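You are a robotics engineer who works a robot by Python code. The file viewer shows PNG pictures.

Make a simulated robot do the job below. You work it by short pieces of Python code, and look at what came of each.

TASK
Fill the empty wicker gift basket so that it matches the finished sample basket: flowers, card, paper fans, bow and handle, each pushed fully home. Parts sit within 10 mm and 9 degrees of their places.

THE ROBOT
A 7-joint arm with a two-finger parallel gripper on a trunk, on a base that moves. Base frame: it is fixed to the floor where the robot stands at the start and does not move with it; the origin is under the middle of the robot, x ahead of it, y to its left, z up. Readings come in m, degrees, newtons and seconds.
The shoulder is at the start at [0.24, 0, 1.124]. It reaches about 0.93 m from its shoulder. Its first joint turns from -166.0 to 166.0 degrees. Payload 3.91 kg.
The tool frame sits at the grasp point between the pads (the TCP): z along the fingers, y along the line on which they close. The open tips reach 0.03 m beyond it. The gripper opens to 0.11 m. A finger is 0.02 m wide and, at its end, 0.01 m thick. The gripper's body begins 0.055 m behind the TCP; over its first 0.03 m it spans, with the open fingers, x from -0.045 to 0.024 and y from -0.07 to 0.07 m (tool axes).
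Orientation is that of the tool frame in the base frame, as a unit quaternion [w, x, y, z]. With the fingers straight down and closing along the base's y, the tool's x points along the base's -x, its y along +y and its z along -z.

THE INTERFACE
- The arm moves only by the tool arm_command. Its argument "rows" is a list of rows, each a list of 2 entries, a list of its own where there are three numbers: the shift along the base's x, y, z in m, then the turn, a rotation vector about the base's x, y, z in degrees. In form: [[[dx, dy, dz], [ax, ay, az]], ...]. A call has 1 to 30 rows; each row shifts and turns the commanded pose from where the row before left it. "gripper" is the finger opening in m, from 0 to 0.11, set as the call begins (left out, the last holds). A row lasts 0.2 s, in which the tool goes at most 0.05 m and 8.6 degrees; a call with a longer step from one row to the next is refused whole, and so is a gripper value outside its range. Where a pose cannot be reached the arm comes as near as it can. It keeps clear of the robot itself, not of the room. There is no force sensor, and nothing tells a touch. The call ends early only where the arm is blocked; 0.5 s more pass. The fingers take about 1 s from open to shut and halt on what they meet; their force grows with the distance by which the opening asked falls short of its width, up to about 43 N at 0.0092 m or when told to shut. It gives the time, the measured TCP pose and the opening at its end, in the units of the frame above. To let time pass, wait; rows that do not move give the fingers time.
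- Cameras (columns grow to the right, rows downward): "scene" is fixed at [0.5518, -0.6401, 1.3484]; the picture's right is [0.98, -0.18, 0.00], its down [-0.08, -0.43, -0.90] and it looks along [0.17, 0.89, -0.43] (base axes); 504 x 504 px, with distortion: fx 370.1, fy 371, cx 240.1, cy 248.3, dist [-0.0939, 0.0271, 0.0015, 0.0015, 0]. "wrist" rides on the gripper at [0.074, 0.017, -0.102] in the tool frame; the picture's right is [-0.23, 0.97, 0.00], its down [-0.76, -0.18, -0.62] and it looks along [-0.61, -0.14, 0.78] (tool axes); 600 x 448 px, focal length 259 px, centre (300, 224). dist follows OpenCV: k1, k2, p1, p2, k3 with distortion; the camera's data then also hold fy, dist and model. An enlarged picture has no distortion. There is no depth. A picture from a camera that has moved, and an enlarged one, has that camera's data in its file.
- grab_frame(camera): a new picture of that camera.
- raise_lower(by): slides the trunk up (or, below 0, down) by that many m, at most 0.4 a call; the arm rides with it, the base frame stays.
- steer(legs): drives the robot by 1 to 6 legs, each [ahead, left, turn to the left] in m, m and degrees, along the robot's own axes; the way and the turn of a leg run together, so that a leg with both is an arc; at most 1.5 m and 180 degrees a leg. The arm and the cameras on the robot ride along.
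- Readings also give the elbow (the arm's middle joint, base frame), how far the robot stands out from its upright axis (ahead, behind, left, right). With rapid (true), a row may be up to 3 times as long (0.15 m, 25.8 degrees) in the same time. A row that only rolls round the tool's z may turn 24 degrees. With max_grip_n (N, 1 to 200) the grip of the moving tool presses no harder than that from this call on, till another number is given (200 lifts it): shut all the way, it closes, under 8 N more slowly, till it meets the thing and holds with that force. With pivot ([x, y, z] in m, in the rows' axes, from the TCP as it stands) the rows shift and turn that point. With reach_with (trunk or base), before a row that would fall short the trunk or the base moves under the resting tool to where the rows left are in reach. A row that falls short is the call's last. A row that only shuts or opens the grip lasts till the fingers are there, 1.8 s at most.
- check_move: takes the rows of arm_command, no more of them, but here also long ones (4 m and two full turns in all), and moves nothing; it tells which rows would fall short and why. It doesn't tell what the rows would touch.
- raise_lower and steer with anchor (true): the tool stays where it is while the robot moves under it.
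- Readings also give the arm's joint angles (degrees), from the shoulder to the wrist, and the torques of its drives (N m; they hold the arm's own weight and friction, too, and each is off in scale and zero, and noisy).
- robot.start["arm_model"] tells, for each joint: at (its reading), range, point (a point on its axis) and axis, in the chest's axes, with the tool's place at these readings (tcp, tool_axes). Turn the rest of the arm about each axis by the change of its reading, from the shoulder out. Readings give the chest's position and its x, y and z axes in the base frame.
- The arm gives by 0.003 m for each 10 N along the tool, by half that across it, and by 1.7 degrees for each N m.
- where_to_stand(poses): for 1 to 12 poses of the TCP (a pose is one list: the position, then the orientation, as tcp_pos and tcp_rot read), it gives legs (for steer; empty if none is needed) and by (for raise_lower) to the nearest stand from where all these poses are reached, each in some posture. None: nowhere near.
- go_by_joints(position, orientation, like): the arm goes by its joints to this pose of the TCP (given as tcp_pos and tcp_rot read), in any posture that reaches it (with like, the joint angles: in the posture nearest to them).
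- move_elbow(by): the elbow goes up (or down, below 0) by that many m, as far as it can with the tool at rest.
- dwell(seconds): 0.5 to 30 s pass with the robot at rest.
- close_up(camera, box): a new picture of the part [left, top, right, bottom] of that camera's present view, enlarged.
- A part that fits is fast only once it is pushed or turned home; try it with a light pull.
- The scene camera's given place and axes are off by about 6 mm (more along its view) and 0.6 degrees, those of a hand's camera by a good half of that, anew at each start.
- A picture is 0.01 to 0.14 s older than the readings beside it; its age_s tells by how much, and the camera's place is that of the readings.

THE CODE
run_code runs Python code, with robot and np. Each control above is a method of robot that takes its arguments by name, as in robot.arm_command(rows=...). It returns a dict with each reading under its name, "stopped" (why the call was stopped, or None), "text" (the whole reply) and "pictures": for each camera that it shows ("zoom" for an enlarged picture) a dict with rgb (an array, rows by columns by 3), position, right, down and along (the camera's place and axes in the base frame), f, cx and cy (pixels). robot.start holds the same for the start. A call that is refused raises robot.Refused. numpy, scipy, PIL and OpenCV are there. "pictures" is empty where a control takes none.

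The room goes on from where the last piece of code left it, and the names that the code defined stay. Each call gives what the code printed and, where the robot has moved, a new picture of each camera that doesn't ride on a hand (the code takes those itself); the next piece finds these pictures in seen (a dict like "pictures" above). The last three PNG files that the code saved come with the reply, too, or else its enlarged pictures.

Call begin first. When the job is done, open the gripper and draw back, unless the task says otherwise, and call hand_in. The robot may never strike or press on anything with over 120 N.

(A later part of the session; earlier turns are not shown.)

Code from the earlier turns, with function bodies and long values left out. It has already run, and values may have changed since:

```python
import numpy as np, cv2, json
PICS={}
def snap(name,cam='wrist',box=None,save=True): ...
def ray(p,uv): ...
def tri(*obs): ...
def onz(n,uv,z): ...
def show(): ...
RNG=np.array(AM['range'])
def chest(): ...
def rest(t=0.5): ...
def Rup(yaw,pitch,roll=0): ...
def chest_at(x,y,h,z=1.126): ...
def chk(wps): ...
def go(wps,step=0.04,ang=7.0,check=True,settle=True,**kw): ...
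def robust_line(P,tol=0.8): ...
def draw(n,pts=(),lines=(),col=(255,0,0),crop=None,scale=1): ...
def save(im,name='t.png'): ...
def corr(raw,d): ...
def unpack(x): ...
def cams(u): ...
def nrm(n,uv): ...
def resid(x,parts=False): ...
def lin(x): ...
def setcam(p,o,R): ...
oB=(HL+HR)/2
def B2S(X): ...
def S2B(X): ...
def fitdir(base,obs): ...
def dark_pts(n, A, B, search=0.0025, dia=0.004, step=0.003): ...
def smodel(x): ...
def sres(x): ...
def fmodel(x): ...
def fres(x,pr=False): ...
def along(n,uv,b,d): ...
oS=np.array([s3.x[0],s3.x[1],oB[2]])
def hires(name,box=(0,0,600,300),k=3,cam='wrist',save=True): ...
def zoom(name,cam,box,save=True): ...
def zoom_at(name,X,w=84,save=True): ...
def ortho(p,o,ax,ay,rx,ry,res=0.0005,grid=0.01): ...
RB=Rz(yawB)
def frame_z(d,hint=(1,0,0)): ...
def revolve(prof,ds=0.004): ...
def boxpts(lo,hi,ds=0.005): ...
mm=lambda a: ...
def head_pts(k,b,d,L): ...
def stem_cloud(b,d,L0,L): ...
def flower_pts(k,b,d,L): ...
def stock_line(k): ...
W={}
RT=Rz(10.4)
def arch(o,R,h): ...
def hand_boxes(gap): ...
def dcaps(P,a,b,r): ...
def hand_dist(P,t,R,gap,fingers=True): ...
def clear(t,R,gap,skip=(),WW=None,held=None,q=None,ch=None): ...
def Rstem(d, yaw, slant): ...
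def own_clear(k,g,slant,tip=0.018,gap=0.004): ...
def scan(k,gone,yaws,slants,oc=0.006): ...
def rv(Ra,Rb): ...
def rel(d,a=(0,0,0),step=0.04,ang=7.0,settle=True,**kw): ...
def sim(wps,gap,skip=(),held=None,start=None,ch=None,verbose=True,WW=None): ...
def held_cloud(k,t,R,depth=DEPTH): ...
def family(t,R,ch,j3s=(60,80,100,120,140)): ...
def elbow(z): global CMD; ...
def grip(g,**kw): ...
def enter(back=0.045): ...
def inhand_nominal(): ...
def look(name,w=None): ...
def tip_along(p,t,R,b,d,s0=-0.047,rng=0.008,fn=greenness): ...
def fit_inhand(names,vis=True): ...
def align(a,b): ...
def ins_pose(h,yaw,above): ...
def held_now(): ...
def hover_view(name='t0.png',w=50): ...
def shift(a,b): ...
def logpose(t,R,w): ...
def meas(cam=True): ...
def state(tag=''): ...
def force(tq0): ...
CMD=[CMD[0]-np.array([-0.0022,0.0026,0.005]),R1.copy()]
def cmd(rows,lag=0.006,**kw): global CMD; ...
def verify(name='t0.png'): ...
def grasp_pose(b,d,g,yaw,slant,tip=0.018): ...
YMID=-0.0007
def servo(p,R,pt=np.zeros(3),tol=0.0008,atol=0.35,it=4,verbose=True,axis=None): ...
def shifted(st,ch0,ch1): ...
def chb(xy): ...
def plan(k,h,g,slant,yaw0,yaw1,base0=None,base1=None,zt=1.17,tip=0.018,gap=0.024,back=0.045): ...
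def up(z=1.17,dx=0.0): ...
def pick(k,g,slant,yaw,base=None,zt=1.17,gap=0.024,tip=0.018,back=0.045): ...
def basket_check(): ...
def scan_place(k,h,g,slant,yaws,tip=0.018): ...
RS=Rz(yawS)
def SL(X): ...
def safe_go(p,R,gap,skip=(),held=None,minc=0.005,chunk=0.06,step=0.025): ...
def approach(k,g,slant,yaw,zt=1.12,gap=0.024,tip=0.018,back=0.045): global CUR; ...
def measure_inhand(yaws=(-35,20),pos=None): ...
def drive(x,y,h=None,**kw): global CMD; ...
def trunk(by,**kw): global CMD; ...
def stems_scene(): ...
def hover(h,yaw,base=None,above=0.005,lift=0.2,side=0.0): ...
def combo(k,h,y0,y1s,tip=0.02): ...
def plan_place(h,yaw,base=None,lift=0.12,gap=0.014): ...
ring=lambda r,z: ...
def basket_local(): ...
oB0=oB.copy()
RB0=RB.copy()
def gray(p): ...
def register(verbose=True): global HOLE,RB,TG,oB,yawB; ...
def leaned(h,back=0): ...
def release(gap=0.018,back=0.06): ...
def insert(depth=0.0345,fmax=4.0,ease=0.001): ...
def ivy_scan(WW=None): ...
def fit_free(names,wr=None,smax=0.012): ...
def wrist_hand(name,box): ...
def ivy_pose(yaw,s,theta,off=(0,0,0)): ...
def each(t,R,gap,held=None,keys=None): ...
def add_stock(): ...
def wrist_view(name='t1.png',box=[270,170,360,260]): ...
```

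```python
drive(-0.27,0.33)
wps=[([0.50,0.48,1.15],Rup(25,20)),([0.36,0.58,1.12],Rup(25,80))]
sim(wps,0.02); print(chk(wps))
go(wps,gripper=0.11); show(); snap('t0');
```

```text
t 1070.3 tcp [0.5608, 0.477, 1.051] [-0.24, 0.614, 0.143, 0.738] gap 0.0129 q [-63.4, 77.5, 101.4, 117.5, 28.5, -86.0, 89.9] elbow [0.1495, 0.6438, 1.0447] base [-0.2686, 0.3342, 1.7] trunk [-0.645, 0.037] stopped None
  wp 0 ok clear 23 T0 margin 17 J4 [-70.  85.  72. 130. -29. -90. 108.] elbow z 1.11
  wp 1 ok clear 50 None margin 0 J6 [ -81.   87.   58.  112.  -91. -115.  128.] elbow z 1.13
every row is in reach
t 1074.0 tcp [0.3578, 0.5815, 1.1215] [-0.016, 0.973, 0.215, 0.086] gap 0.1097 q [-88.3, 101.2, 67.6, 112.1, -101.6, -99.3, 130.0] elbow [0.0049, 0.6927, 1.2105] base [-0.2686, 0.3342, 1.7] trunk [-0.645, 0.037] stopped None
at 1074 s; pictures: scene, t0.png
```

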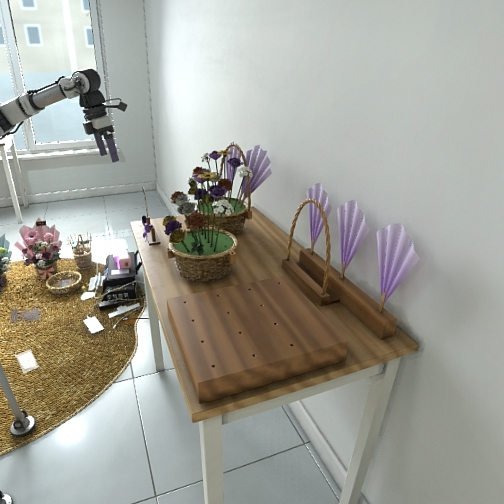

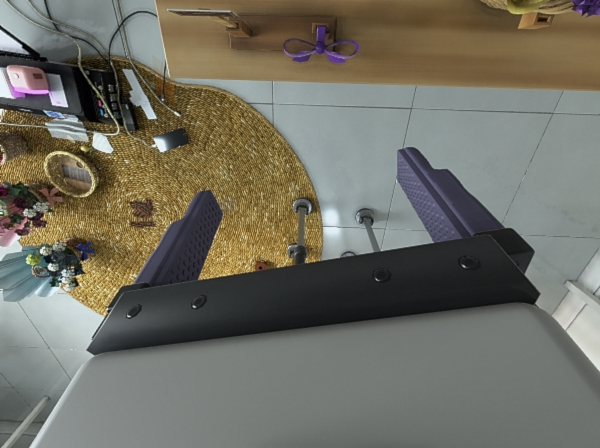

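```python
print(onz('t0',(262,265),0.02))
go([([0.43,0.63,1.06],Rup(20,62))]); show(); hires('D0',(130,0,430,225),4)
wps=[([0.36,0.60,1.03],Rup(30,30)),([0.34,0.62,0.93],Rup(28,8))]
sim(wps,0.11); safe_go(*wps[0],0.11); safe_go(*wps[1],0.11); show(); hires('D1',(130,20,430,245),4);
```

```text
[-0.5645  0.6562  0.02  ]
t 1076.1 tcp [0.4301, 0.6327, 1.0609] [-0.04, 0.956, 0.167, 0.238] gap 0.1097 q [-88.7, 93.7, 74.2, 111.2, -81.0, -82.2, 138.8] elbow [0.0014, 0.6987, 1.1541] base [-0.2686, 0.3342, 1.7] trunk [-0.639, 0.043] stopped None
  wp 0 ok clear 47 cardstand margin 3 J4 [-106.   82.   85.  144.  -34.  -75.  111.] elbow z 1.07
  wp 1 ok clear 19 cardstand margin 1 J4 [-126.   61.  116.  141.   19.  -47.  107.] elbow z 0.93
  least clearance 47 cardstand
  least clearance 19 cardstand
t 1082.4 tcp [0.3375, 0.6201, 0.9311] [-0.157, 0.734, 0.183, 0.635] gap 0.1097 q [-116.5, 79.4, 120.2, 140.6, 27.2, -54.9, 83.6] elbow [-0.166, 0.6644, 1.0408] base [-0.2686, 0.3342, 1.7] trunk [-0.639, 0.043] stopped None
at 1082 s; pictures: scene, D0.png, D1.png
```

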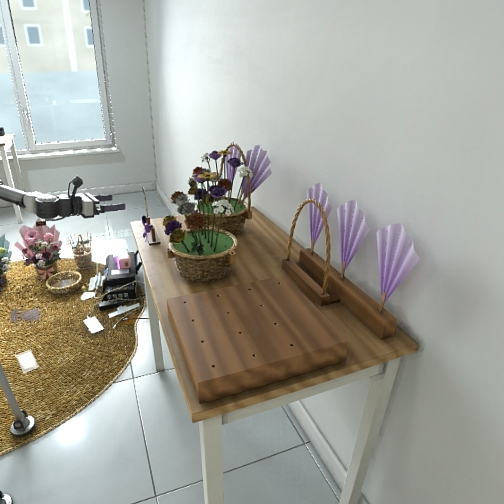

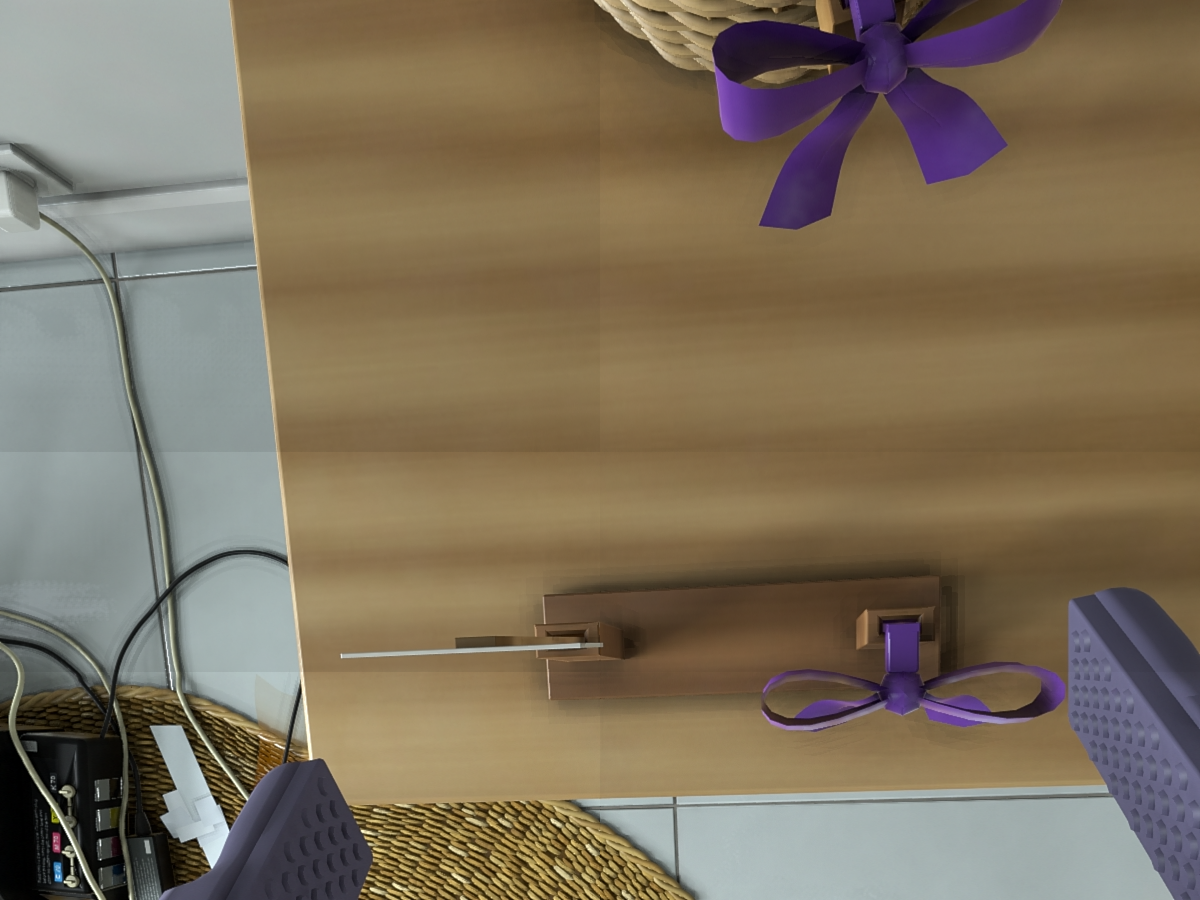

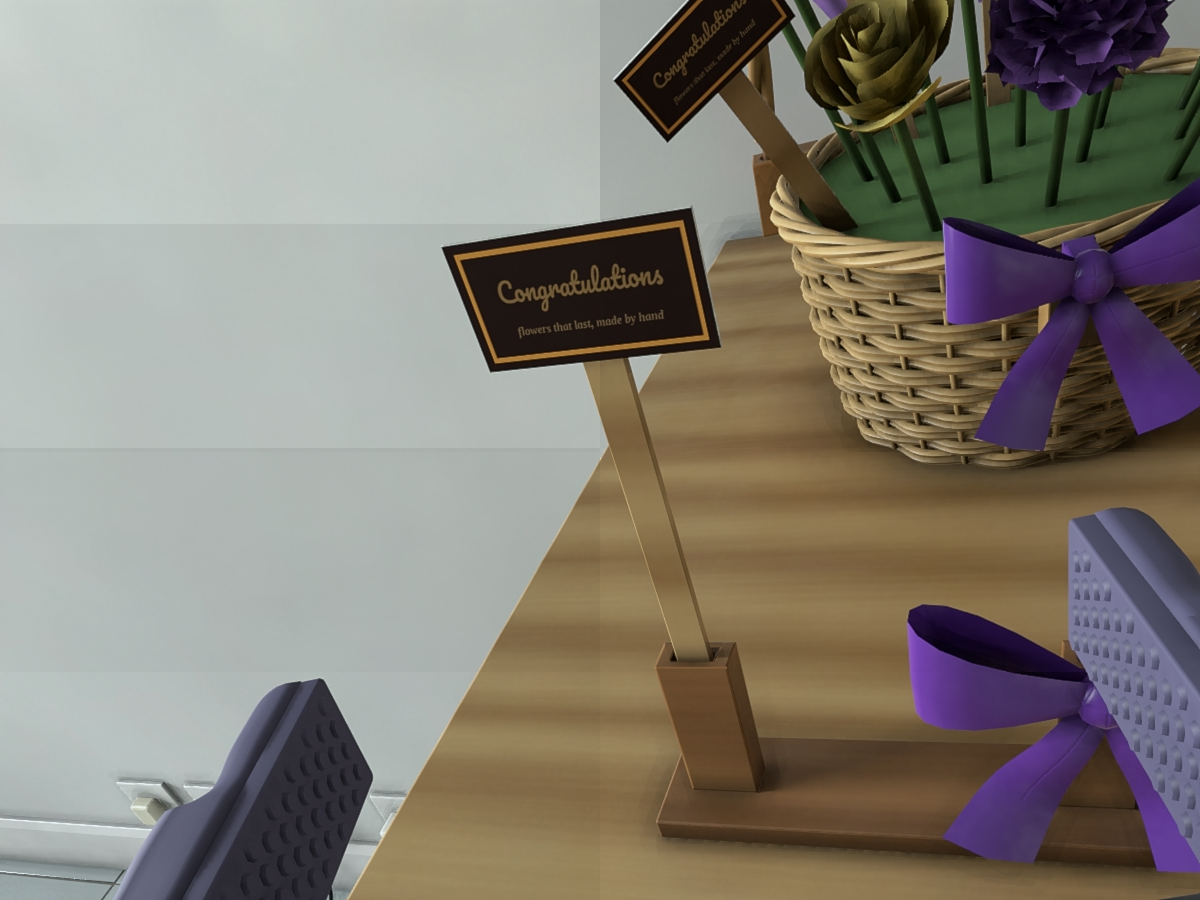

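```python
drive(-0.33,0.27)
safe_go([0.335,0.585,0.875],Rup(22,5),0.11); show(); hires('D2',(150,20,450,245),4)
safe_go([0.37,0.50,0.90],Rup(60,10),0.11); show(); hires('D3',(150,20,450,245),4)
hires('S2',(128,176,168,256),6,'scene',save=False);
```

```text
t 1084.8 tcp [0.2759, 0.5575, 0.9316] [-0.157, 0.731, 0.181, 0.639] gap 0.1097 q [-116.7, 78.9, 120.6, 140.5, 28.2, -54.9, 83.5] elbow [-0.2292, 0.598, 1.0391] base [-0.3259, 0.2713, 1.7] trunk [-0.639, 0.043] stopped None
  least clearance 50 None
t 1087.6 tcp [0.337, 0.583, 0.8735] [-0.128, 0.725, 0.14, 0.662] gap 0.1097 q [-110.5, 71.4, 120.6, 123.6, 39.6, -42.4, 76.6] elbow [-0.1879, 0.596, 0.9907] base [-0.3259, 0.2713, 1.7] trunk [-0.639, 0.043] stopped None
  least clearance 50 None
t 1090.3 tcp [0.3699, 0.4987, 0.8991] [-0.322, 0.663, 0.384, 0.556] gap 0.1097 q [-79.7, 50.7, 103.7, 122.4, 32.2, -103.4, 98.7] elbow [-0.0164, 0.5409, 0.8895] base [-0.3259, 0.2713, 1.7] trunk [-0.639, 0.043] stopped None
at 1090 s; pictures: scene, D2.png, D3.png
```

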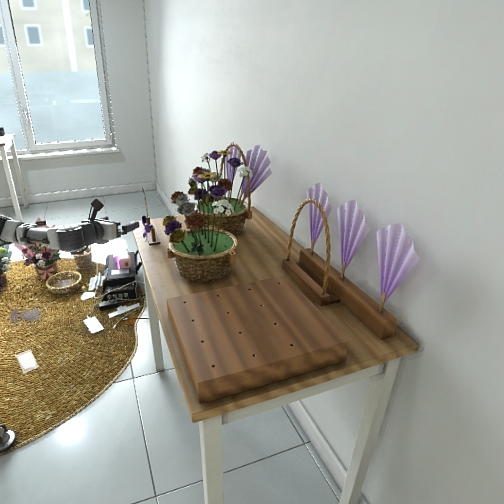

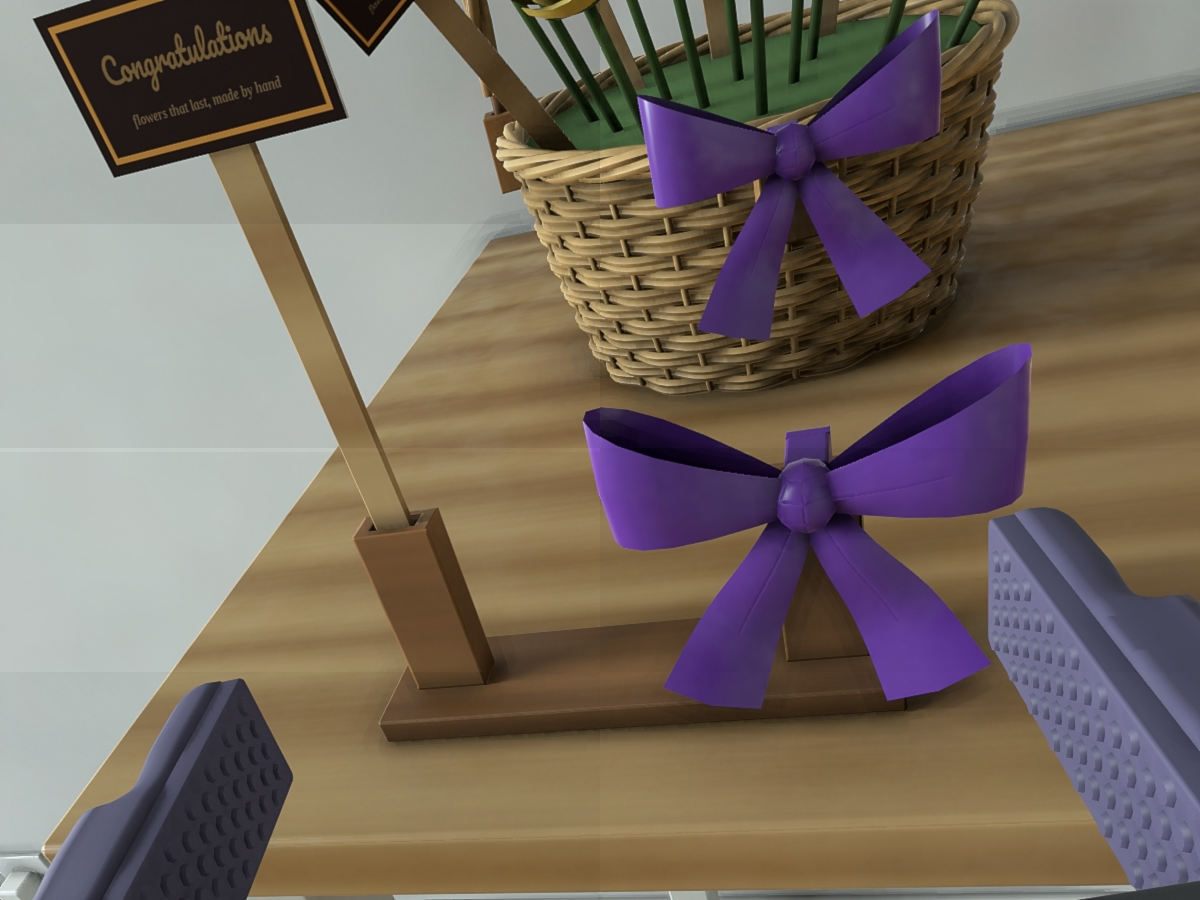

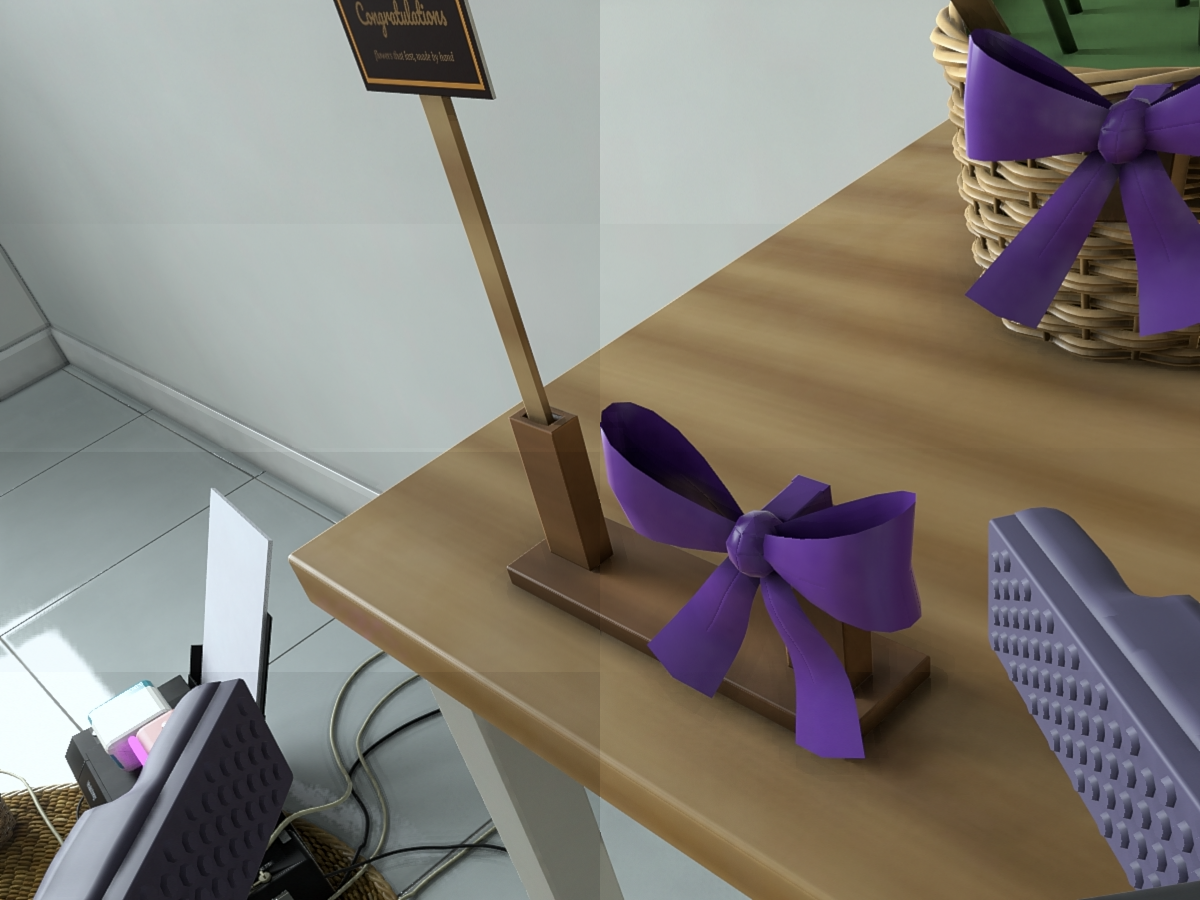

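```python
OB=dict(TL=[('D1',(443,247)),('D2',(34,18)),('D0',(341,657))],TR=[('D1',(692,209)),('D0',(602,646))],BR=[('D1',(720,347)),('D2',(345,118)),('D3',(491,99))],BL=[('D1',(492,372)),('D2',(114,177)),('D3',(367,90))],
 pFL=[('D1',(657,667)),('D2',(355,540)),('D3',(510,416)),('D0',(536,658))],pFR=[('D1',(726,667)),('D2',(425,531)),('D3',(551,430)),('D0',(601,655))],pBR=[('D1',(736,643)),('D2',(438,509)),('D3',(578,417)),('D0',(599,622))],
 sL=[('D1',(584,362)),('D2',(209,153)),('D3',(420,95))],sR=[('D1',(623,358)),('D2',(250,144)),('D3',(443,96))],
 baseFL=[('D1',(657,822)),('D2',(379,724)),('D3',(506,567)),('D0',(550,699))],baseBR=[('D0',(938,576)),('D3',(930,657))],
 armBL=[('D0',(886,622)),('D2',(786,433)),('D3',(799,476))],armBR=[('D0',(920,621)),('D2',(829,428)),('D3',(831,486))],knot=[('D0',(903,692)),('D2',(806,496)),('D3',(752,543))])
PC_={}
for k,o in OB.items():
    X,e=tri(*o); PC_[k]=X; print(k,X,(e*1000).round(1))
def line3(obs):
    Ns=[];cs=[]
    for n,(a,b) in obs:
        o,d1=ray(n,a); _,d2=ray(n,b); N=np.cross(d1,d2); N/=np.linalg.norm(N); Ns.append(N); cs.append(N@o)
    Ns=np.array(Ns); d=np.linalg.svd(Ns)[2][-1]; d*=np.sign(d[2]); X=np.linalg.lstsq(np.r_[Ns,[d]],np.r_[cs,0],rcond=None)[0]; return X,d,np.degrees(Ns@d)
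for nm,o in [('L',[('D1',((584,362),(676,660))),('D2',((209,153),(376,530))),('D3',((420,95),(527,420)))]),('R',[('D1',((623,358),(708,661))),('D2',((250,144),(408,526))),('D3',((443,96),(545,423)))])]:
    X,d,e=line3(o); print(nm,X+d*(0.84-X[2])/d[2],d,e)
SCd={}
for nm,o in dict(TL=[('A2',(531,716)),('A4',(272,460)),('S0',(355,288)),('A1',(784,758)),('D1',(615,79))],TR=[('A2',(629,600)),('A4',(321,416)),('S0',(389,264)),('A1',(866,697))],BR=[('A2',(658,616)),('A4',(377,453)),('S0',(411,303)),('D1',(794,17))],BL=[('A2',(567,723)),('A4',(324,491)),('D1',(668,141)),('D2',(368,54))]).items():
    X,e=tri(*o); SCd[nm]=RS.T@(X-oS); print('sample',nm,SL(X),(e*1000).round(1))
im=ortho('B1',oB0,-RB0[:,1],RB0[:,0],(-0.095,-0.055),(-0.11,-0.075),0.00007,0.005); im2=ortho('B4',oB0,-RB0[:,1],RB0[:,0],(-0.095,-0.055),(-0.11,-0.075),0.00007,0.005); im3=ortho('B2',oB0,-RB0[:,1],RB0[:,0],(-0.095,-0.055),(-0.11,-0.075),0.00007,0.005)
save((255*(np.hstack([im,im2,im3])/255.)**0.55).astype(np.uint8),'t0.png')
```

```text
TL [0.4444 0.727  0.9577] [0.9 0.9 0. ]
TR [0.4541 0.67   0.9572] [2.7 2.7]
BR [0.4544 0.6721 0.9299] [0.8 0.9 0.6]
BL [0.4445 0.7263 0.9298] [0.7 0.9 0.6]
pFL [0.4499 0.7105 0.8392] [0.4 1.  0.4 0.4]
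pFR [0.4535 0.6894 0.8396] [0.8 0.5 0.3 0.6]
pBR [0.4642 0.6912 0.8391] [0.7 0.9 0.9 0.2]
sL [0.4499 0.7042 0.9293] [0.9 1.1 0.9]
sR [0.4523 0.6952 0.9291] [0.9 1.1 0.7]
baseFL [0.4342 0.7166 0.7869] [0.6 0.8 1.  0.6]
baseBR [0.5    0.5777 0.7851] [0. 0.]
armBL [0.4765 0.5979 0.8489] [0.6 1.  1. ]
armBR [0.4781 0.5879 0.849 ] [0.4 0.6 0.8]
knot [0.4553 0.5887 0.845 ] [0.9 0.8 1.4]
L [0.4525 0.7046 0.84  ] [-0.029  -0.0046  0.9996] [ 0.0478 -0.0539  0.007 ]
R [0.4544 0.6954 0.84  ] [-0.0241 -0.0017  0.9997] [-0.0468  0.0528 -0.0071]
sample TL [-124.3  144.4   72.1] [0.5 0.5 2.  1.  1.7]
sample TR [-124.4   94.6   98.2] [1.3 0.5 0.1 1.6]
sample BR [-116.    83.8   75.2] [0.6 0.4 0.7 1.1]
sample BL [-117.2  131.9   50.4] [0.2 1.  1.  0.9]
at 1090 s; pictures: t0.png
```

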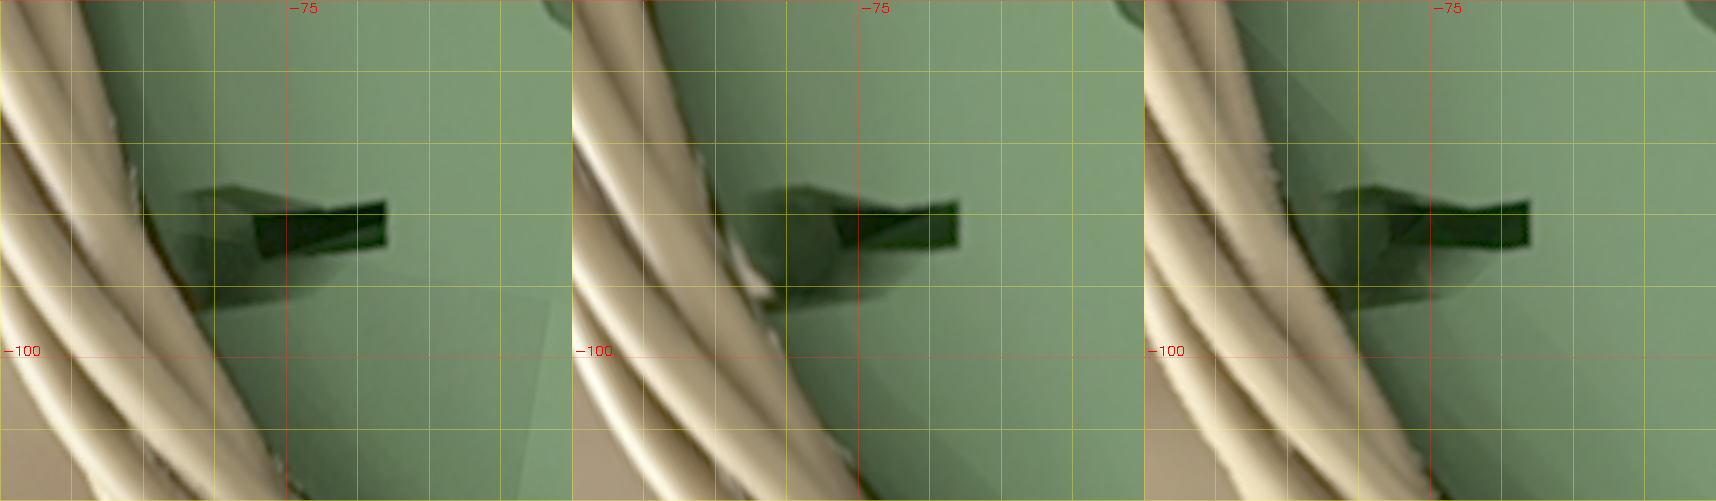

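```python
post=np.array([0.4571,0.701,0.8393]); U,V,Z=RT[:,0],RT[:,1],np.array([0,0,1.])
im1=ortho('S2',post,U,Z,(-0.025,0.025),(-0.02,0.125),0.00016,0.005)
im2=ortho('D1',post-U*0.005,-V,Z,(-0.035,0.035),(-0.02,0.125),0.00016,0.005)
im3=ortho('D2',post-U*0.005,-V,Z,(-0.035,0.035),(-0.02,0.125),0.00016,0.005)
im4=ortho('D0',post+Z*0.118,U,V,(-0.025,0.025),(-0.0725,0.0725),0.00016,0.005)
h=min(i.shape[0] for i in (im1,im2,im3,im4)); save(np.hstack([im1[:h],im2[:h],im3[:h],im4[:h]]),'t0.png')
def card_target():
    s=np.array([-0.0915,0.0739,0]); d=s-np.array([-0.0412,0,-0.1424]); d/=np.linalg.norm(d); w=np.array([0,d[2],-d[1]]); w/=np.linalg.norm(w)
    return oB+RB@s,RB@np.array([np.cross(w,d),w,d]).T     # axes: back, left, up
cs,CF=card_target(); print(CF)
cardpts=np.vstack([boxpts(mm([-2.3,-28,74.7]),mm([-1.2,28,102.5]),0.002),boxpts(mm([-1.2,-5,-34.5]),mm([1.2,5,90]),0.002)])
W.pop('cardstand',None)
W['stand']=np.vstack([post+boxpts(mm([-20,-130,-59]),mm([20,20,-53]))@RT.T,post+boxpts(mm([-6,-11,-55]),mm([6,11,0]))@RT.T,post+boxpts(mm([-6,-121,-55]),mm([6,-99,0]))@RT.T])
W['bow']=post+boxpts(mm([-32,-160,-42]),mm([-12,-60,35]))@RT.T
def card_hand(o,F,alpha,wc=0.018,dend=0.079,mid=-0.0017):
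    z=-(F[:,2]*np.cos(np.radians(alpha))+F[:,1]*np.sin(np.radians(alpha))); x=F[:,1]*np.cos(np.radians(alpha))-F[:,2]*np.sin(np.radians(alpha)); R=np.array([x,np.cross(z,x),z]).T
    return o+F@np.array([mid,wc,dend])-z*0.03-R[:,1]*YMID,R
for al in [0,15,30]:
    t,R=card_hand(cs,CF,al); hc=(cs+cardpts@CF.T-t)@R
    print(al,[each(t+CF[:,2]*a,R,0.002,hc,[k for k in W if k!='basket']) for a in (0,0.015,0.03,0.045,0.06)],each(t,R,0.014))
```

```text
[[ 0.9139 -0.1596 -0.3733]
 [ 0.3072  0.8731  0.3786]
 [ 0.2655 -0.4606  0.8469]]
0 [{'T0': (19, 43), 'M0': (11, 2), 'F0': (29, 11)}, {'M0': (13, 1), 'F0': (34, 18)}, {'M0': (13, 1)}, {'M0': (16, 2)}, {'M0': (23, 7)}] {'T0': (19, 50), 'M0': (10, 50)}
15 [{'M0': (20, 2), 'F0': (30, 11)}, {'M0': (17, 1), 'F0': (36, 18)}, {'M0': (13, 1)}, {'M0': (18, 2)}, {'M0': (25, 7)}] {'M0': (18, 50)}
30 [{'M0': (24, 2), 'F0': (32, 11)}, {'M0': (18, 1), 'F0': (38, 18)}, {'M0': (14, 1)}, {'M0': (20, 2)}, {'M0': (27, 7)}] {}
at 1090 s; pictures: t0.png
```

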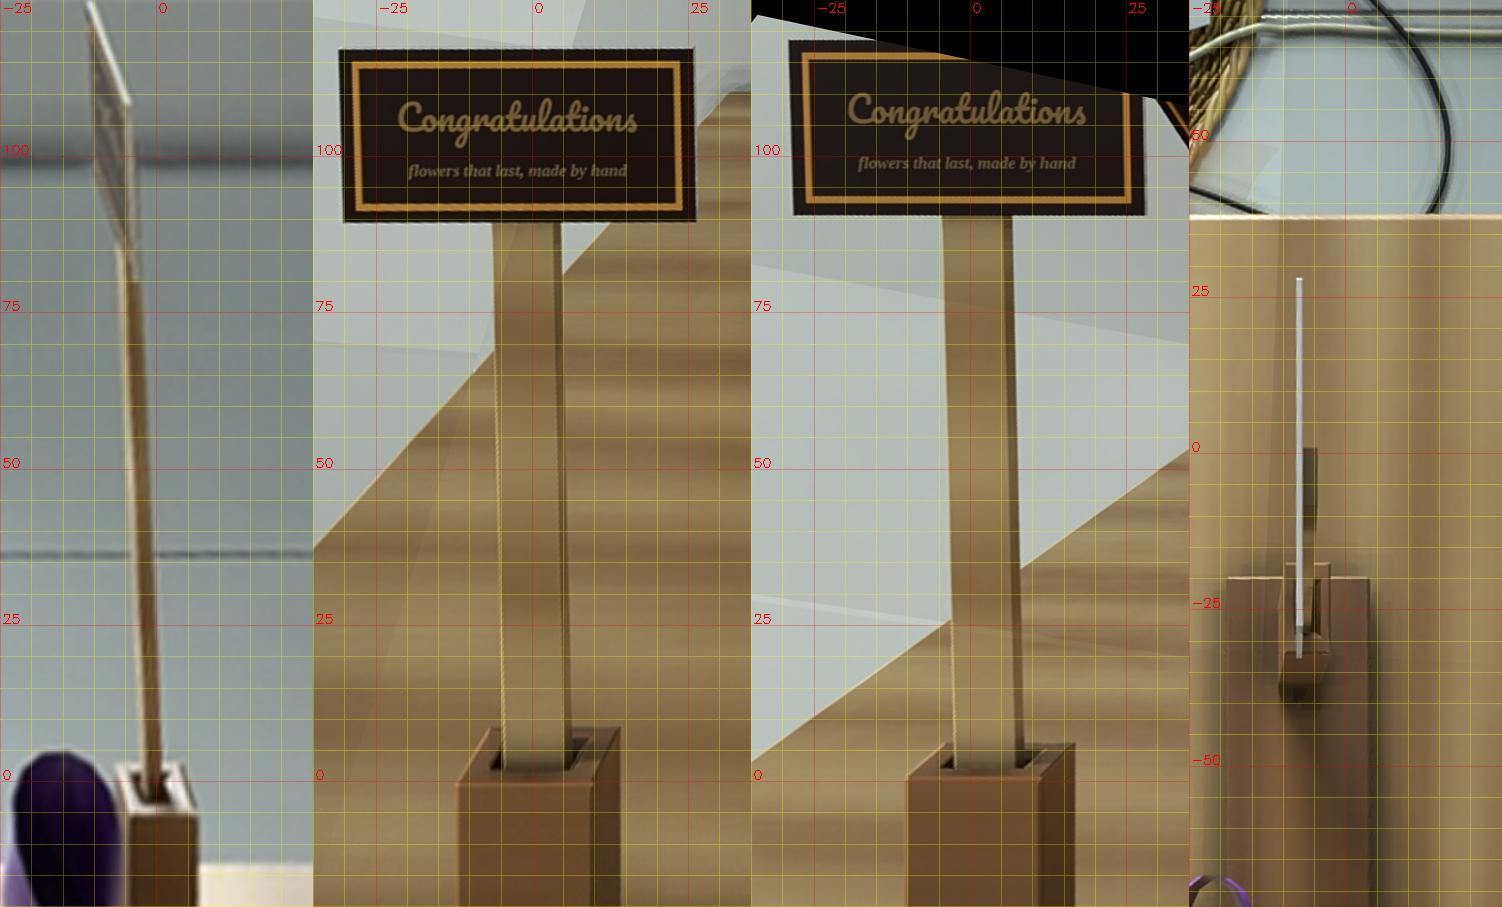

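```python
import inspect
show()
```

```text
t 1090.3 tcp [0.3699, 0.4987, 0.8991] [-0.322, 0.663, 0.384, 0.556] gap 0.1097 q [-79.7, 50.7, 103.7, 122.4, 32.2, -103.4, 98.7] elbow [-0.0164, 0.5409, 0.8895] base [-0.3259, 0.2713, 1.7] trunk [-0.639, 0.043] stopped None
at 1090 s; pictures: none, as the robot has not moved
```

```python
p=hires('Snow',(0,0,504,504),2,'scene'); p=zoom('w_now','wrist',[0,0,600,448]); print(list(PICS.keys()))
```

```text
['w0', 's0', 'z0', 'w1', 'w2', 'w3', 'w3b', 'w3s', 's1', 'w4', 'w5', 'w5z', 'A0', 'A1', 'A2', 'A3', 'A4', 'B0', 'B1', 'B2', 'B3', 'B4', 'C0', 'C1', 'C2', 'C3', 'S0', 'S1', 'H0', 'H1', 'g0', 't1', 'g1', 'g2', 'm0', 'm1', 'm2', 'm3', 'hv', 'hw', 'r0', 'r1', 'k0', 'k1', 'v', 'bc', 'S2', 'sv', 'C4', 'g3', 'mw', 't0', 'D0', 'D1', 'D2', 'D3', 'Snow', 'w_now']
at 1090 s; pictures: Snow.png, w_now.png
```

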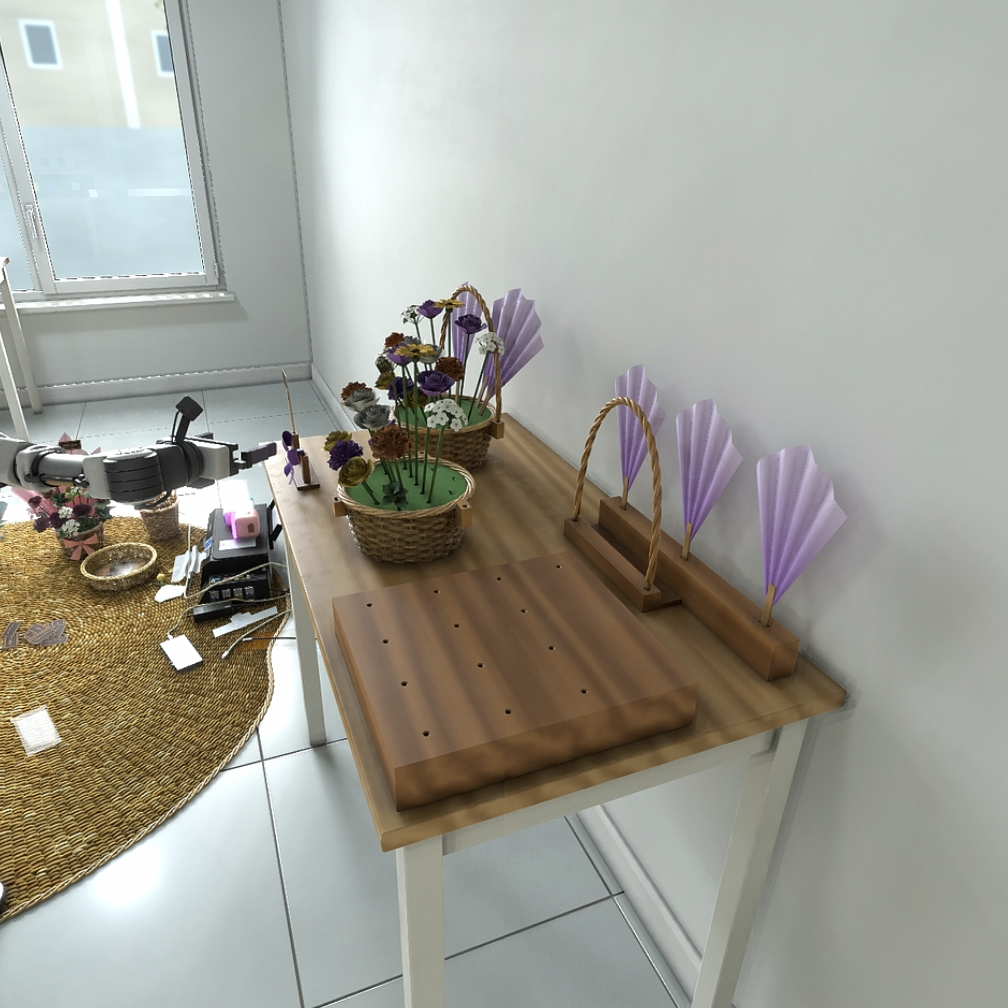

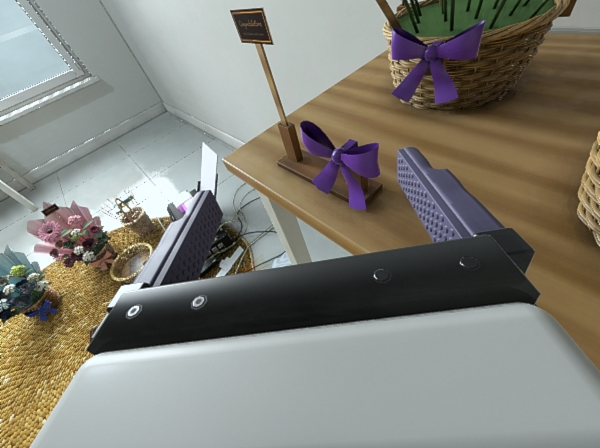

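```python
for n in ['D1','D3','B3']:
    print(n,PICS[n]['rgb'].shape, np.round(PICS[n]['position'],3)); save(PICS[n]['rgb'],n+'_.png')
print(cardpts.min(0),cardpts.max(0))
```

```text
D1 (900, 1200, 3) [0.261 0.565 1.023]
D3 (900, 1200, 3) [0.338 0.411 0.994]
B3 (900, 1200, 3) [0.686 0.401 1.109]
[-0.0023 -0.028  -0.0345] [0.0012 0.028  0.1025]
at 1090 s; pictures: D1_.png, D3_.png, B3_.png
```

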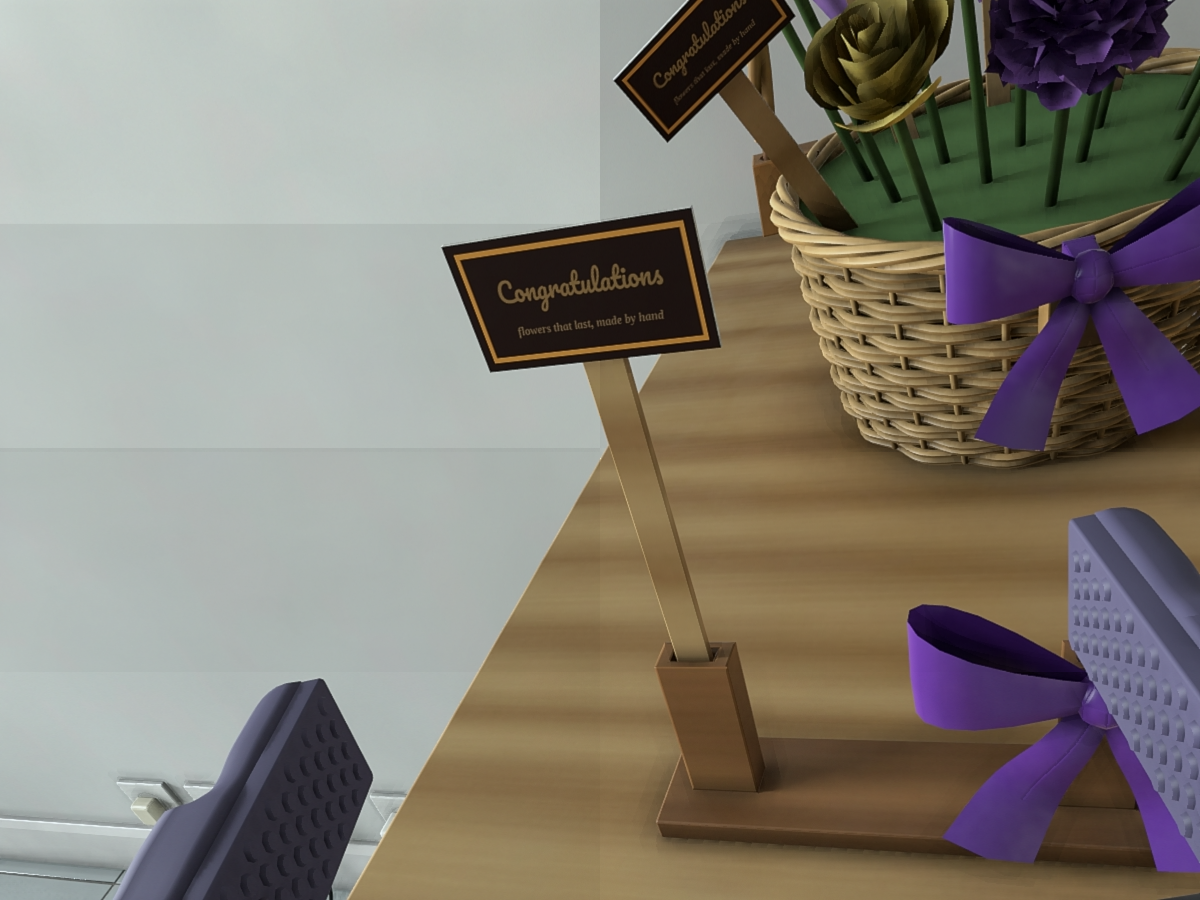

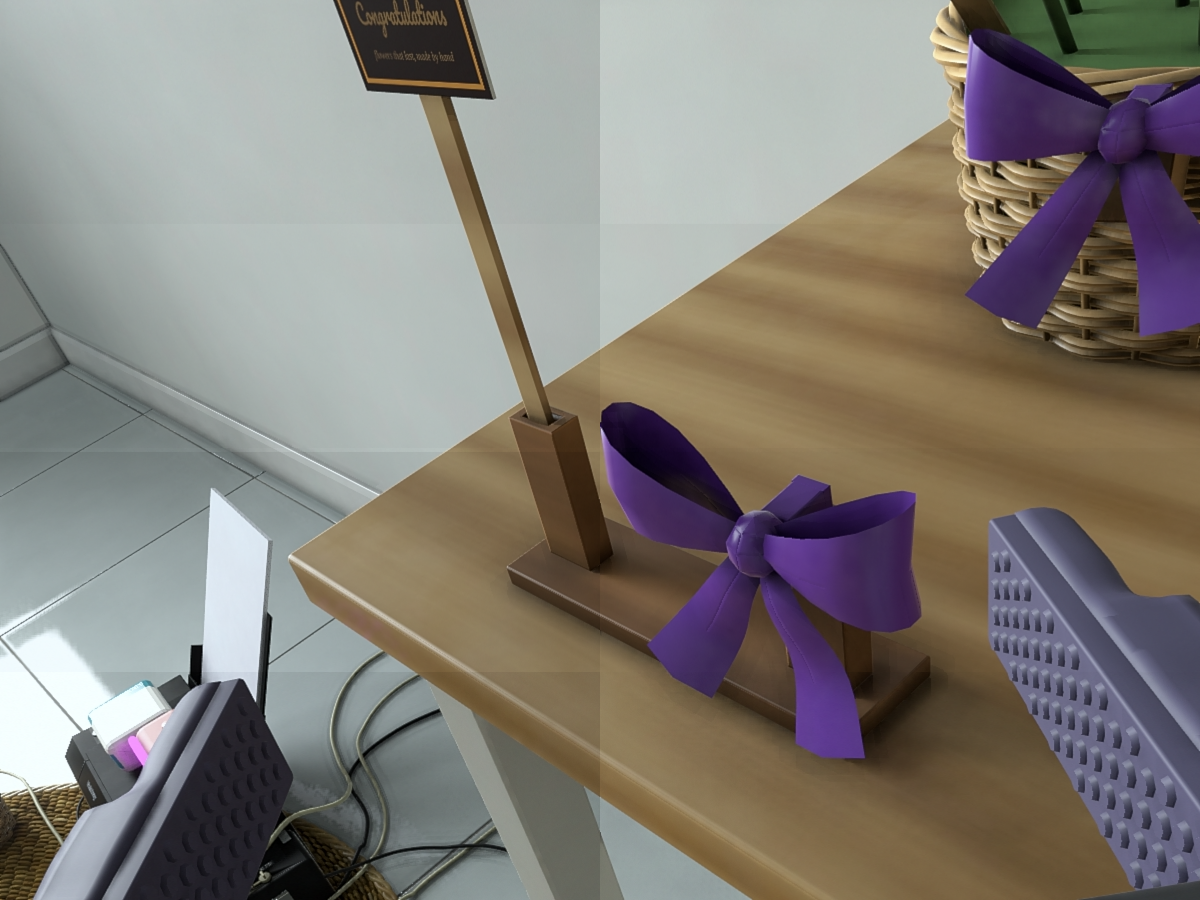

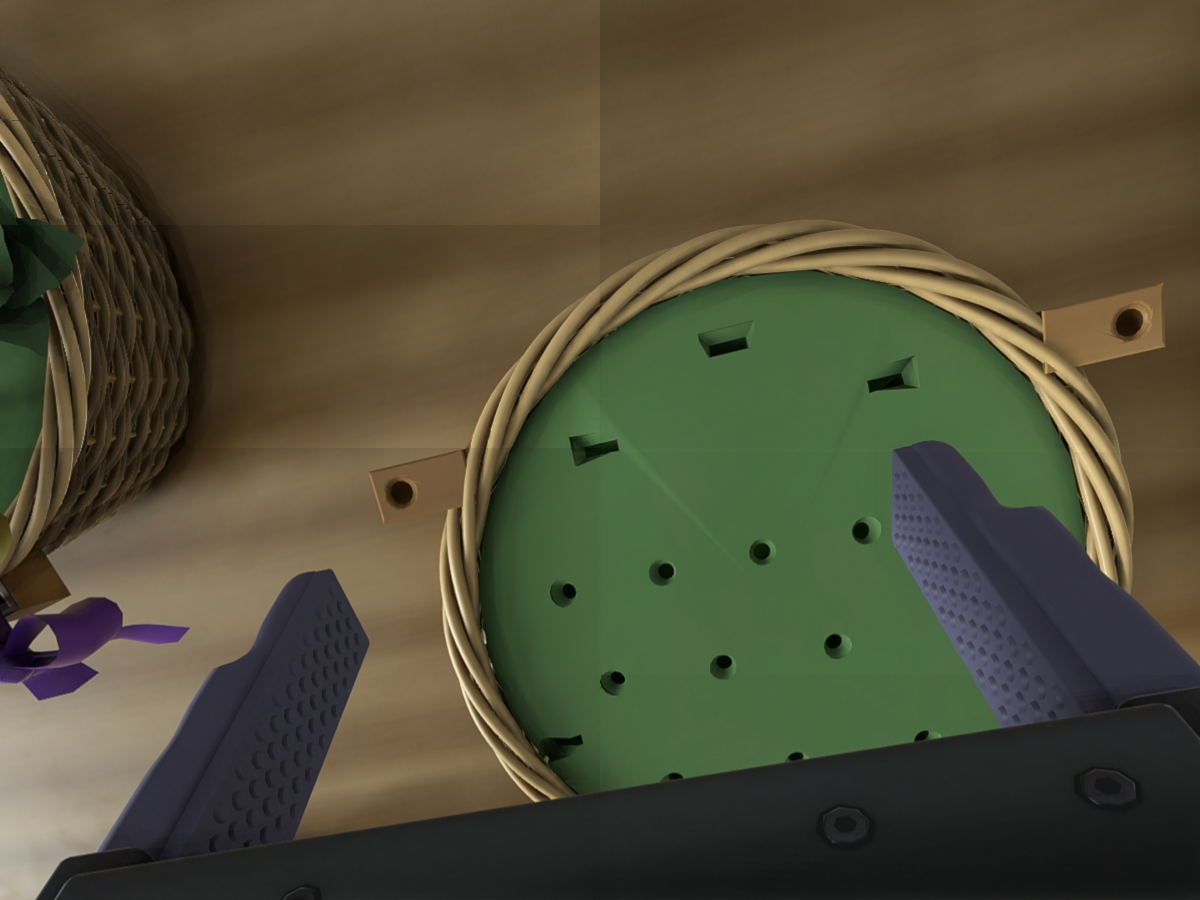

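```python
dS=Z-0.052*U+0.014*V; dS/=np.linalg.norm(dS); wS=V-dS*(V@dS); wS/=np.linalg.norm(wS); F0=np.array([np.cross(wS,dS),wS,dS]).T
o0=post+dS*(0.090-0.0747)
pg,Rg=card_hand(o0,F0,15); cs,CF=card_target(); pt,Rt=card_hand(cs,CF,15)
print(pg,Rg.round(2),pt,Rt.round(2))
st=sim([([0.33,0.5,1.08],Rup(45,30)),([0.38,0.62,1.12],Rup(70,70)),(pg+[0,0,0.08],Rg),(pg,Rg),(pg+[0,0,0.1],Rg),(pt+CF[:,2]*0.08,Rt),(pt,Rt)],0.02)
```

```text
[0.4449 0.7267 0.962 ] [[-0.16  0.98  0.1 ]
 [ 0.95  0.18 -0.26]
 [-0.27  0.05 -0.96]] [0.5428 0.4986 0.9488] [[-0.06  0.91  0.4 ]
 [ 0.75  0.31 -0.59]
 [-0.66  0.27 -0.7 ]]
  wp 0 ok clear 50 None margin 0 J6 [ -75.   60.   64.  140.  -16. -115.  122.] elbow z 0.96
  wp 1 ok clear 50 None margin 0 J6 [ -72.   90.   62.   91.  -69. -115.  103.] elbow z 1.14
  wp 2 FAIL clear 50 None margin 0 J6 [ -45.   97.   58.    7.  -75. -106.  118.] elbow z 1.19
  wp 3 FAIL clear 50 None margin 8 J4 [ -52.   87.   58.   23.  -75. -102.  112.] elbow z 1.12
  wp 4 FAIL clear 50 None margin 7 J6 [ -50.   96.   59.   18.  -78. -108.  112.] elbow z 1.18
  wp 5 FAIL clear 39 M0 margin 0 J4 [ -34.   92.   37.    2.  -83. -100.  110.] elbow z 1.17
  wp 6 FAIL clear 11 M0 margin 0 J4 [-31.  86.  31.   2. -77. -93. 111.] elbow z 1.13
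at 1090 s; pictures: none, as the robot has not moved
```

```python
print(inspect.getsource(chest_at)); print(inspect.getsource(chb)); print(chest()[0], RNG)
for bx,by in [(-0.1,0.5),(-0.1,0.35),(-0.05,0.45),(0,0.4),(-0.1,0.6),(0,0.3)]:
    ch=chb(bx,by) if len(inspect.signature(chb).parameters)>=2 else None
    print((bx,by),ch[0].round(2))
    for nm,(p_,R_) in dict(pick=(pg,Rg),lift=(pg+[0,0,0.08],Rg),hov=(pt+CF[:,2]*0.05,Rt),tgt=(pt,Rt)).items():
        f=family(p_,R_,ch,j3s=(30,60,90))
        print('   ',nm,[(round(m),q.round(0).astype(int).tolist(),round(e[2],2)) for m,q,e in f])
```

```text
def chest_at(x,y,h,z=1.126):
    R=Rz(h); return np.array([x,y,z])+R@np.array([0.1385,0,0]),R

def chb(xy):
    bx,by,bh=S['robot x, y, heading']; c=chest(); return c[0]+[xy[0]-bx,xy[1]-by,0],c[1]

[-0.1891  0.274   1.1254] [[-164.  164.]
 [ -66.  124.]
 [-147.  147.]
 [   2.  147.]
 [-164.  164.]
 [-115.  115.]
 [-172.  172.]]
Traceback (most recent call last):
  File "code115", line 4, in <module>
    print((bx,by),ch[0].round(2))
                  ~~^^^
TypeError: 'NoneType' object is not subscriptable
at 1090 s; pictures: none, as the robot has not moved
```

```python
for bx,by in [(-0.1,0.5),(-0.1,0.35),(-0.05,0.45),(0,0.4),(-0.1,0.6),(0,0.3)]:
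    ch=chb((bx,by))
    print((bx,by),ch[0].round(2))
    for nm,(p_,R_) in dict(pick=(pg,Rg),lift=(pg+[0,0,0.08],Rg),hov=(pt+CF[:,2]*0.05,Rt),tgt=(pt,Rt)).items():
        f=family(p_,R_,ch,j3s=(30,60,90))
        print('   ',nm,[(round(m),q.round(0).astype(int).tolist(),round(float(e[2]),2)) for m,q,e in f])
```

```text
(-0.1, 0.5) [0.04 0.5  1.13]
    pick [(-30, [-68, 37, 30, 124, -67, -145, 65], 0.86), (-7, [-92, 54, 60, 124, -86, -122, 58], 0.93), (23, [-104, 100, 90, 124, -112, -74, 65], 1.19)]
    lift [(-29, [-69, 51, 30, 122, -87, -144, 49], 0.92), (2, [-93, 73, 60, 122, -103, -113, 52], 1.04), (0, [-107, 124, 90, 122, -136, -66, 77], 1.33)]
    hov [(-2, [-49, 27, 30, 136, -70, -117, 42], 0.82), (11, [-75, 41, 60, 136, -80, -97, 36], 0.87), (11, [-90, 94, 90, 136, -105, -42, 39], 1.15)]
    tgt [(1, [-45, 20, 30, 134, -61, -114, 49], 0.8), (13, [-71, 31, 60, 134, -69, -100, 42], 0.83), (13, [-85, 76, 90, 134, -88, -55, 33], 1.04)]
(-0.1, 0.35) [0.04 0.35 1.13]
    pick [(-24, [-77, 48, 30, 101, -59, -139, 91], 0.91), (-3, [-96, 64, 60, 101, -84, -118, 82], 0.98), (28, [-104, 96, 90, 101, -111, -85, 87], 1.16)]
    lift [(-26, [-77, 59, 30, 98, -72, -141, 81], 0.96), (-1, [-96, 77, 60, 98, -97, -116, 78], 1.06), (15, [-105, 109, 90, 98, -125, -84, 90], 1.24)]
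    hov [(-3, [-67, 35, 30, 121, -82, -118, 57], 0.85), (19, [-90, 50, 60, 121, -95, -96, 56], 0.91), (26, [-101, 92, 90, 121, -125, -55, 71], 1.14)]
    tgt [(-2, [-63, 28, 30, 120, -74, -117, 62], 0.82), (17, [-86, 42, 60, 120, -86, -98, 59], 0.87), (27, [-98, 81, 90, 120, -111, -58, 65], 1.07)]
(-0.05, 0.45) [0.09 0.45 1.13]
    pick [(-32, [-78, 37, 30, 123, -69, -147, 74], 0.86), (-9, [-102, 54, 60, 123, -88, -124, 67], 0.93), (24, [-114, 100, 90, 123, -113, -77, 75], 1.19)]
    lift [(-30, [-79, 51, 30, 121, -90, -145, 57], 0.92), (0, [-103, 73, 60, 121, -105, -115, 62], 1.04), (1, [-116, 123, 90, 121, -136, -69, 87], 1.32)]
    hov [(-6, [-62, 25, 30, 140, -80, -121, 44], 0.81), (7, [-88, 39, 60, 140, -88, -101, 42], 0.86), (7, [-104, 95, 90, 140, -115, -45, 53], 1.16)]
    tgt [(-5, [-57, 17, 30, 139, -69, -120, 52], 0.79), (8, [-84, 27, 60, 139, -76, -107, 48], 0.81), (8, [-99, 73, 90, 139, -95, -60, 44], 1.02)]
(0, 0.4) [0.14 0.4  1.13]
    pick [(-33, [-87, 39, 30, 120, -69, -148, 84], 0.86), (-10, [-110, 56, 60, 120, -88, -125, 77], 0.94), (25, [-122, 99, 90, 120, -114, -81, 86], 1.18)]
    lift [(-32, [-88, 52, 30, 118, -90, -147, 67], 0.93), (-2, [-112, 73, 60, 118, -105, -117, 72], 1.04), (4, [-124, 120, 90, 118, -134, -74, 96], 1.31)]
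    hov [(-10, [-75, 24, 30, 140, -90, -125, 47], 0.81), (7, [-101, 39, 60, 140, -97, -105, 48], 0.86), (7, [-117, 95, 90, 140, -125, -51, 69], 1.16)]
    tgt [(-11, [-70, 16, 30, 140, -78, -126, 56], 0.79), (2, [-97, 25, 60, 140, -84, -113, 53], 0.81), (7, [-113, 72, 90, 140, -103, -65, 56], 1.01)]
(-0.1, 0.6) [0.04 0.6  1.13]
    pick [(-32, [-57, 32, 30, 135, -70, -147, 48], 0.84), (-9, [-83, 49, 60, 135, -85, -124, 40], 0.9), (12, [-98, 105, 90, 135, -111, -66, 48], 1.22)]
    lift [(-28, [-58, 48, 30, 132, -93, -143, 28], 0.91), (6, [-86, 73, 60, 132, -105, -109, 34], 1.04), (-18, [-104, 142, 90, 132, -151, -50, 77], 1.41)]
    hov [(0, [-32, 24, 30, 141, -58, -115, 33], 0.81), (6, [-59, 38, 60, 141, -67, -98, 24], 0.85), (6, [-75, 95, 90, 141, -84, -41, 9], 1.16)]
    tgt [(4, [-29, 17, 30, 138, -49, -111, 41], 0.79), (9, [-55, 28, 60, 138, -57, -100, 32], 0.82), (9, [-70, 74, 90, 138, -71, -57, 12], 1.02)]
(0, 0.3) [0.14 0.3  1.13]
    pick [(-28, [-89, 48, 30, 101, -60, -143, 103], 0.9), (-6, [-109, 64, 60, 101, -85, -121, 93], 0.98), (27, [-117, 96, 90, 101, -112, -88, 98], 1.16)]
    lift [(-30, [-89, 58, 30, 99, -74, -145, 92], 0.96), (-4, [-109, 77, 60, 99, -98, -119, 89], 1.06), (14, [-118, 110, 90, 99, -125, -87, 102], 1.25)]
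    hov [(-10, [-83, 32, 30, 126, -94, -125, 59], 0.84), (11, [-107, 48, 60, 126, -103, -104, 63], 0.9), (21, [-119, 93, 90, 126, -132, -62, 84], 1.14)]
    tgt [(-11, [-79, 25, 30, 127, -84, -126, 65], 0.81), (7, [-104, 37, 60, 127, -93, -108, 65], 0.85), (20, [-116, 79, 90, 127, -116, -67, 75], 1.06)]
at 1090 s; pictures: none, as the robot has not moved
```

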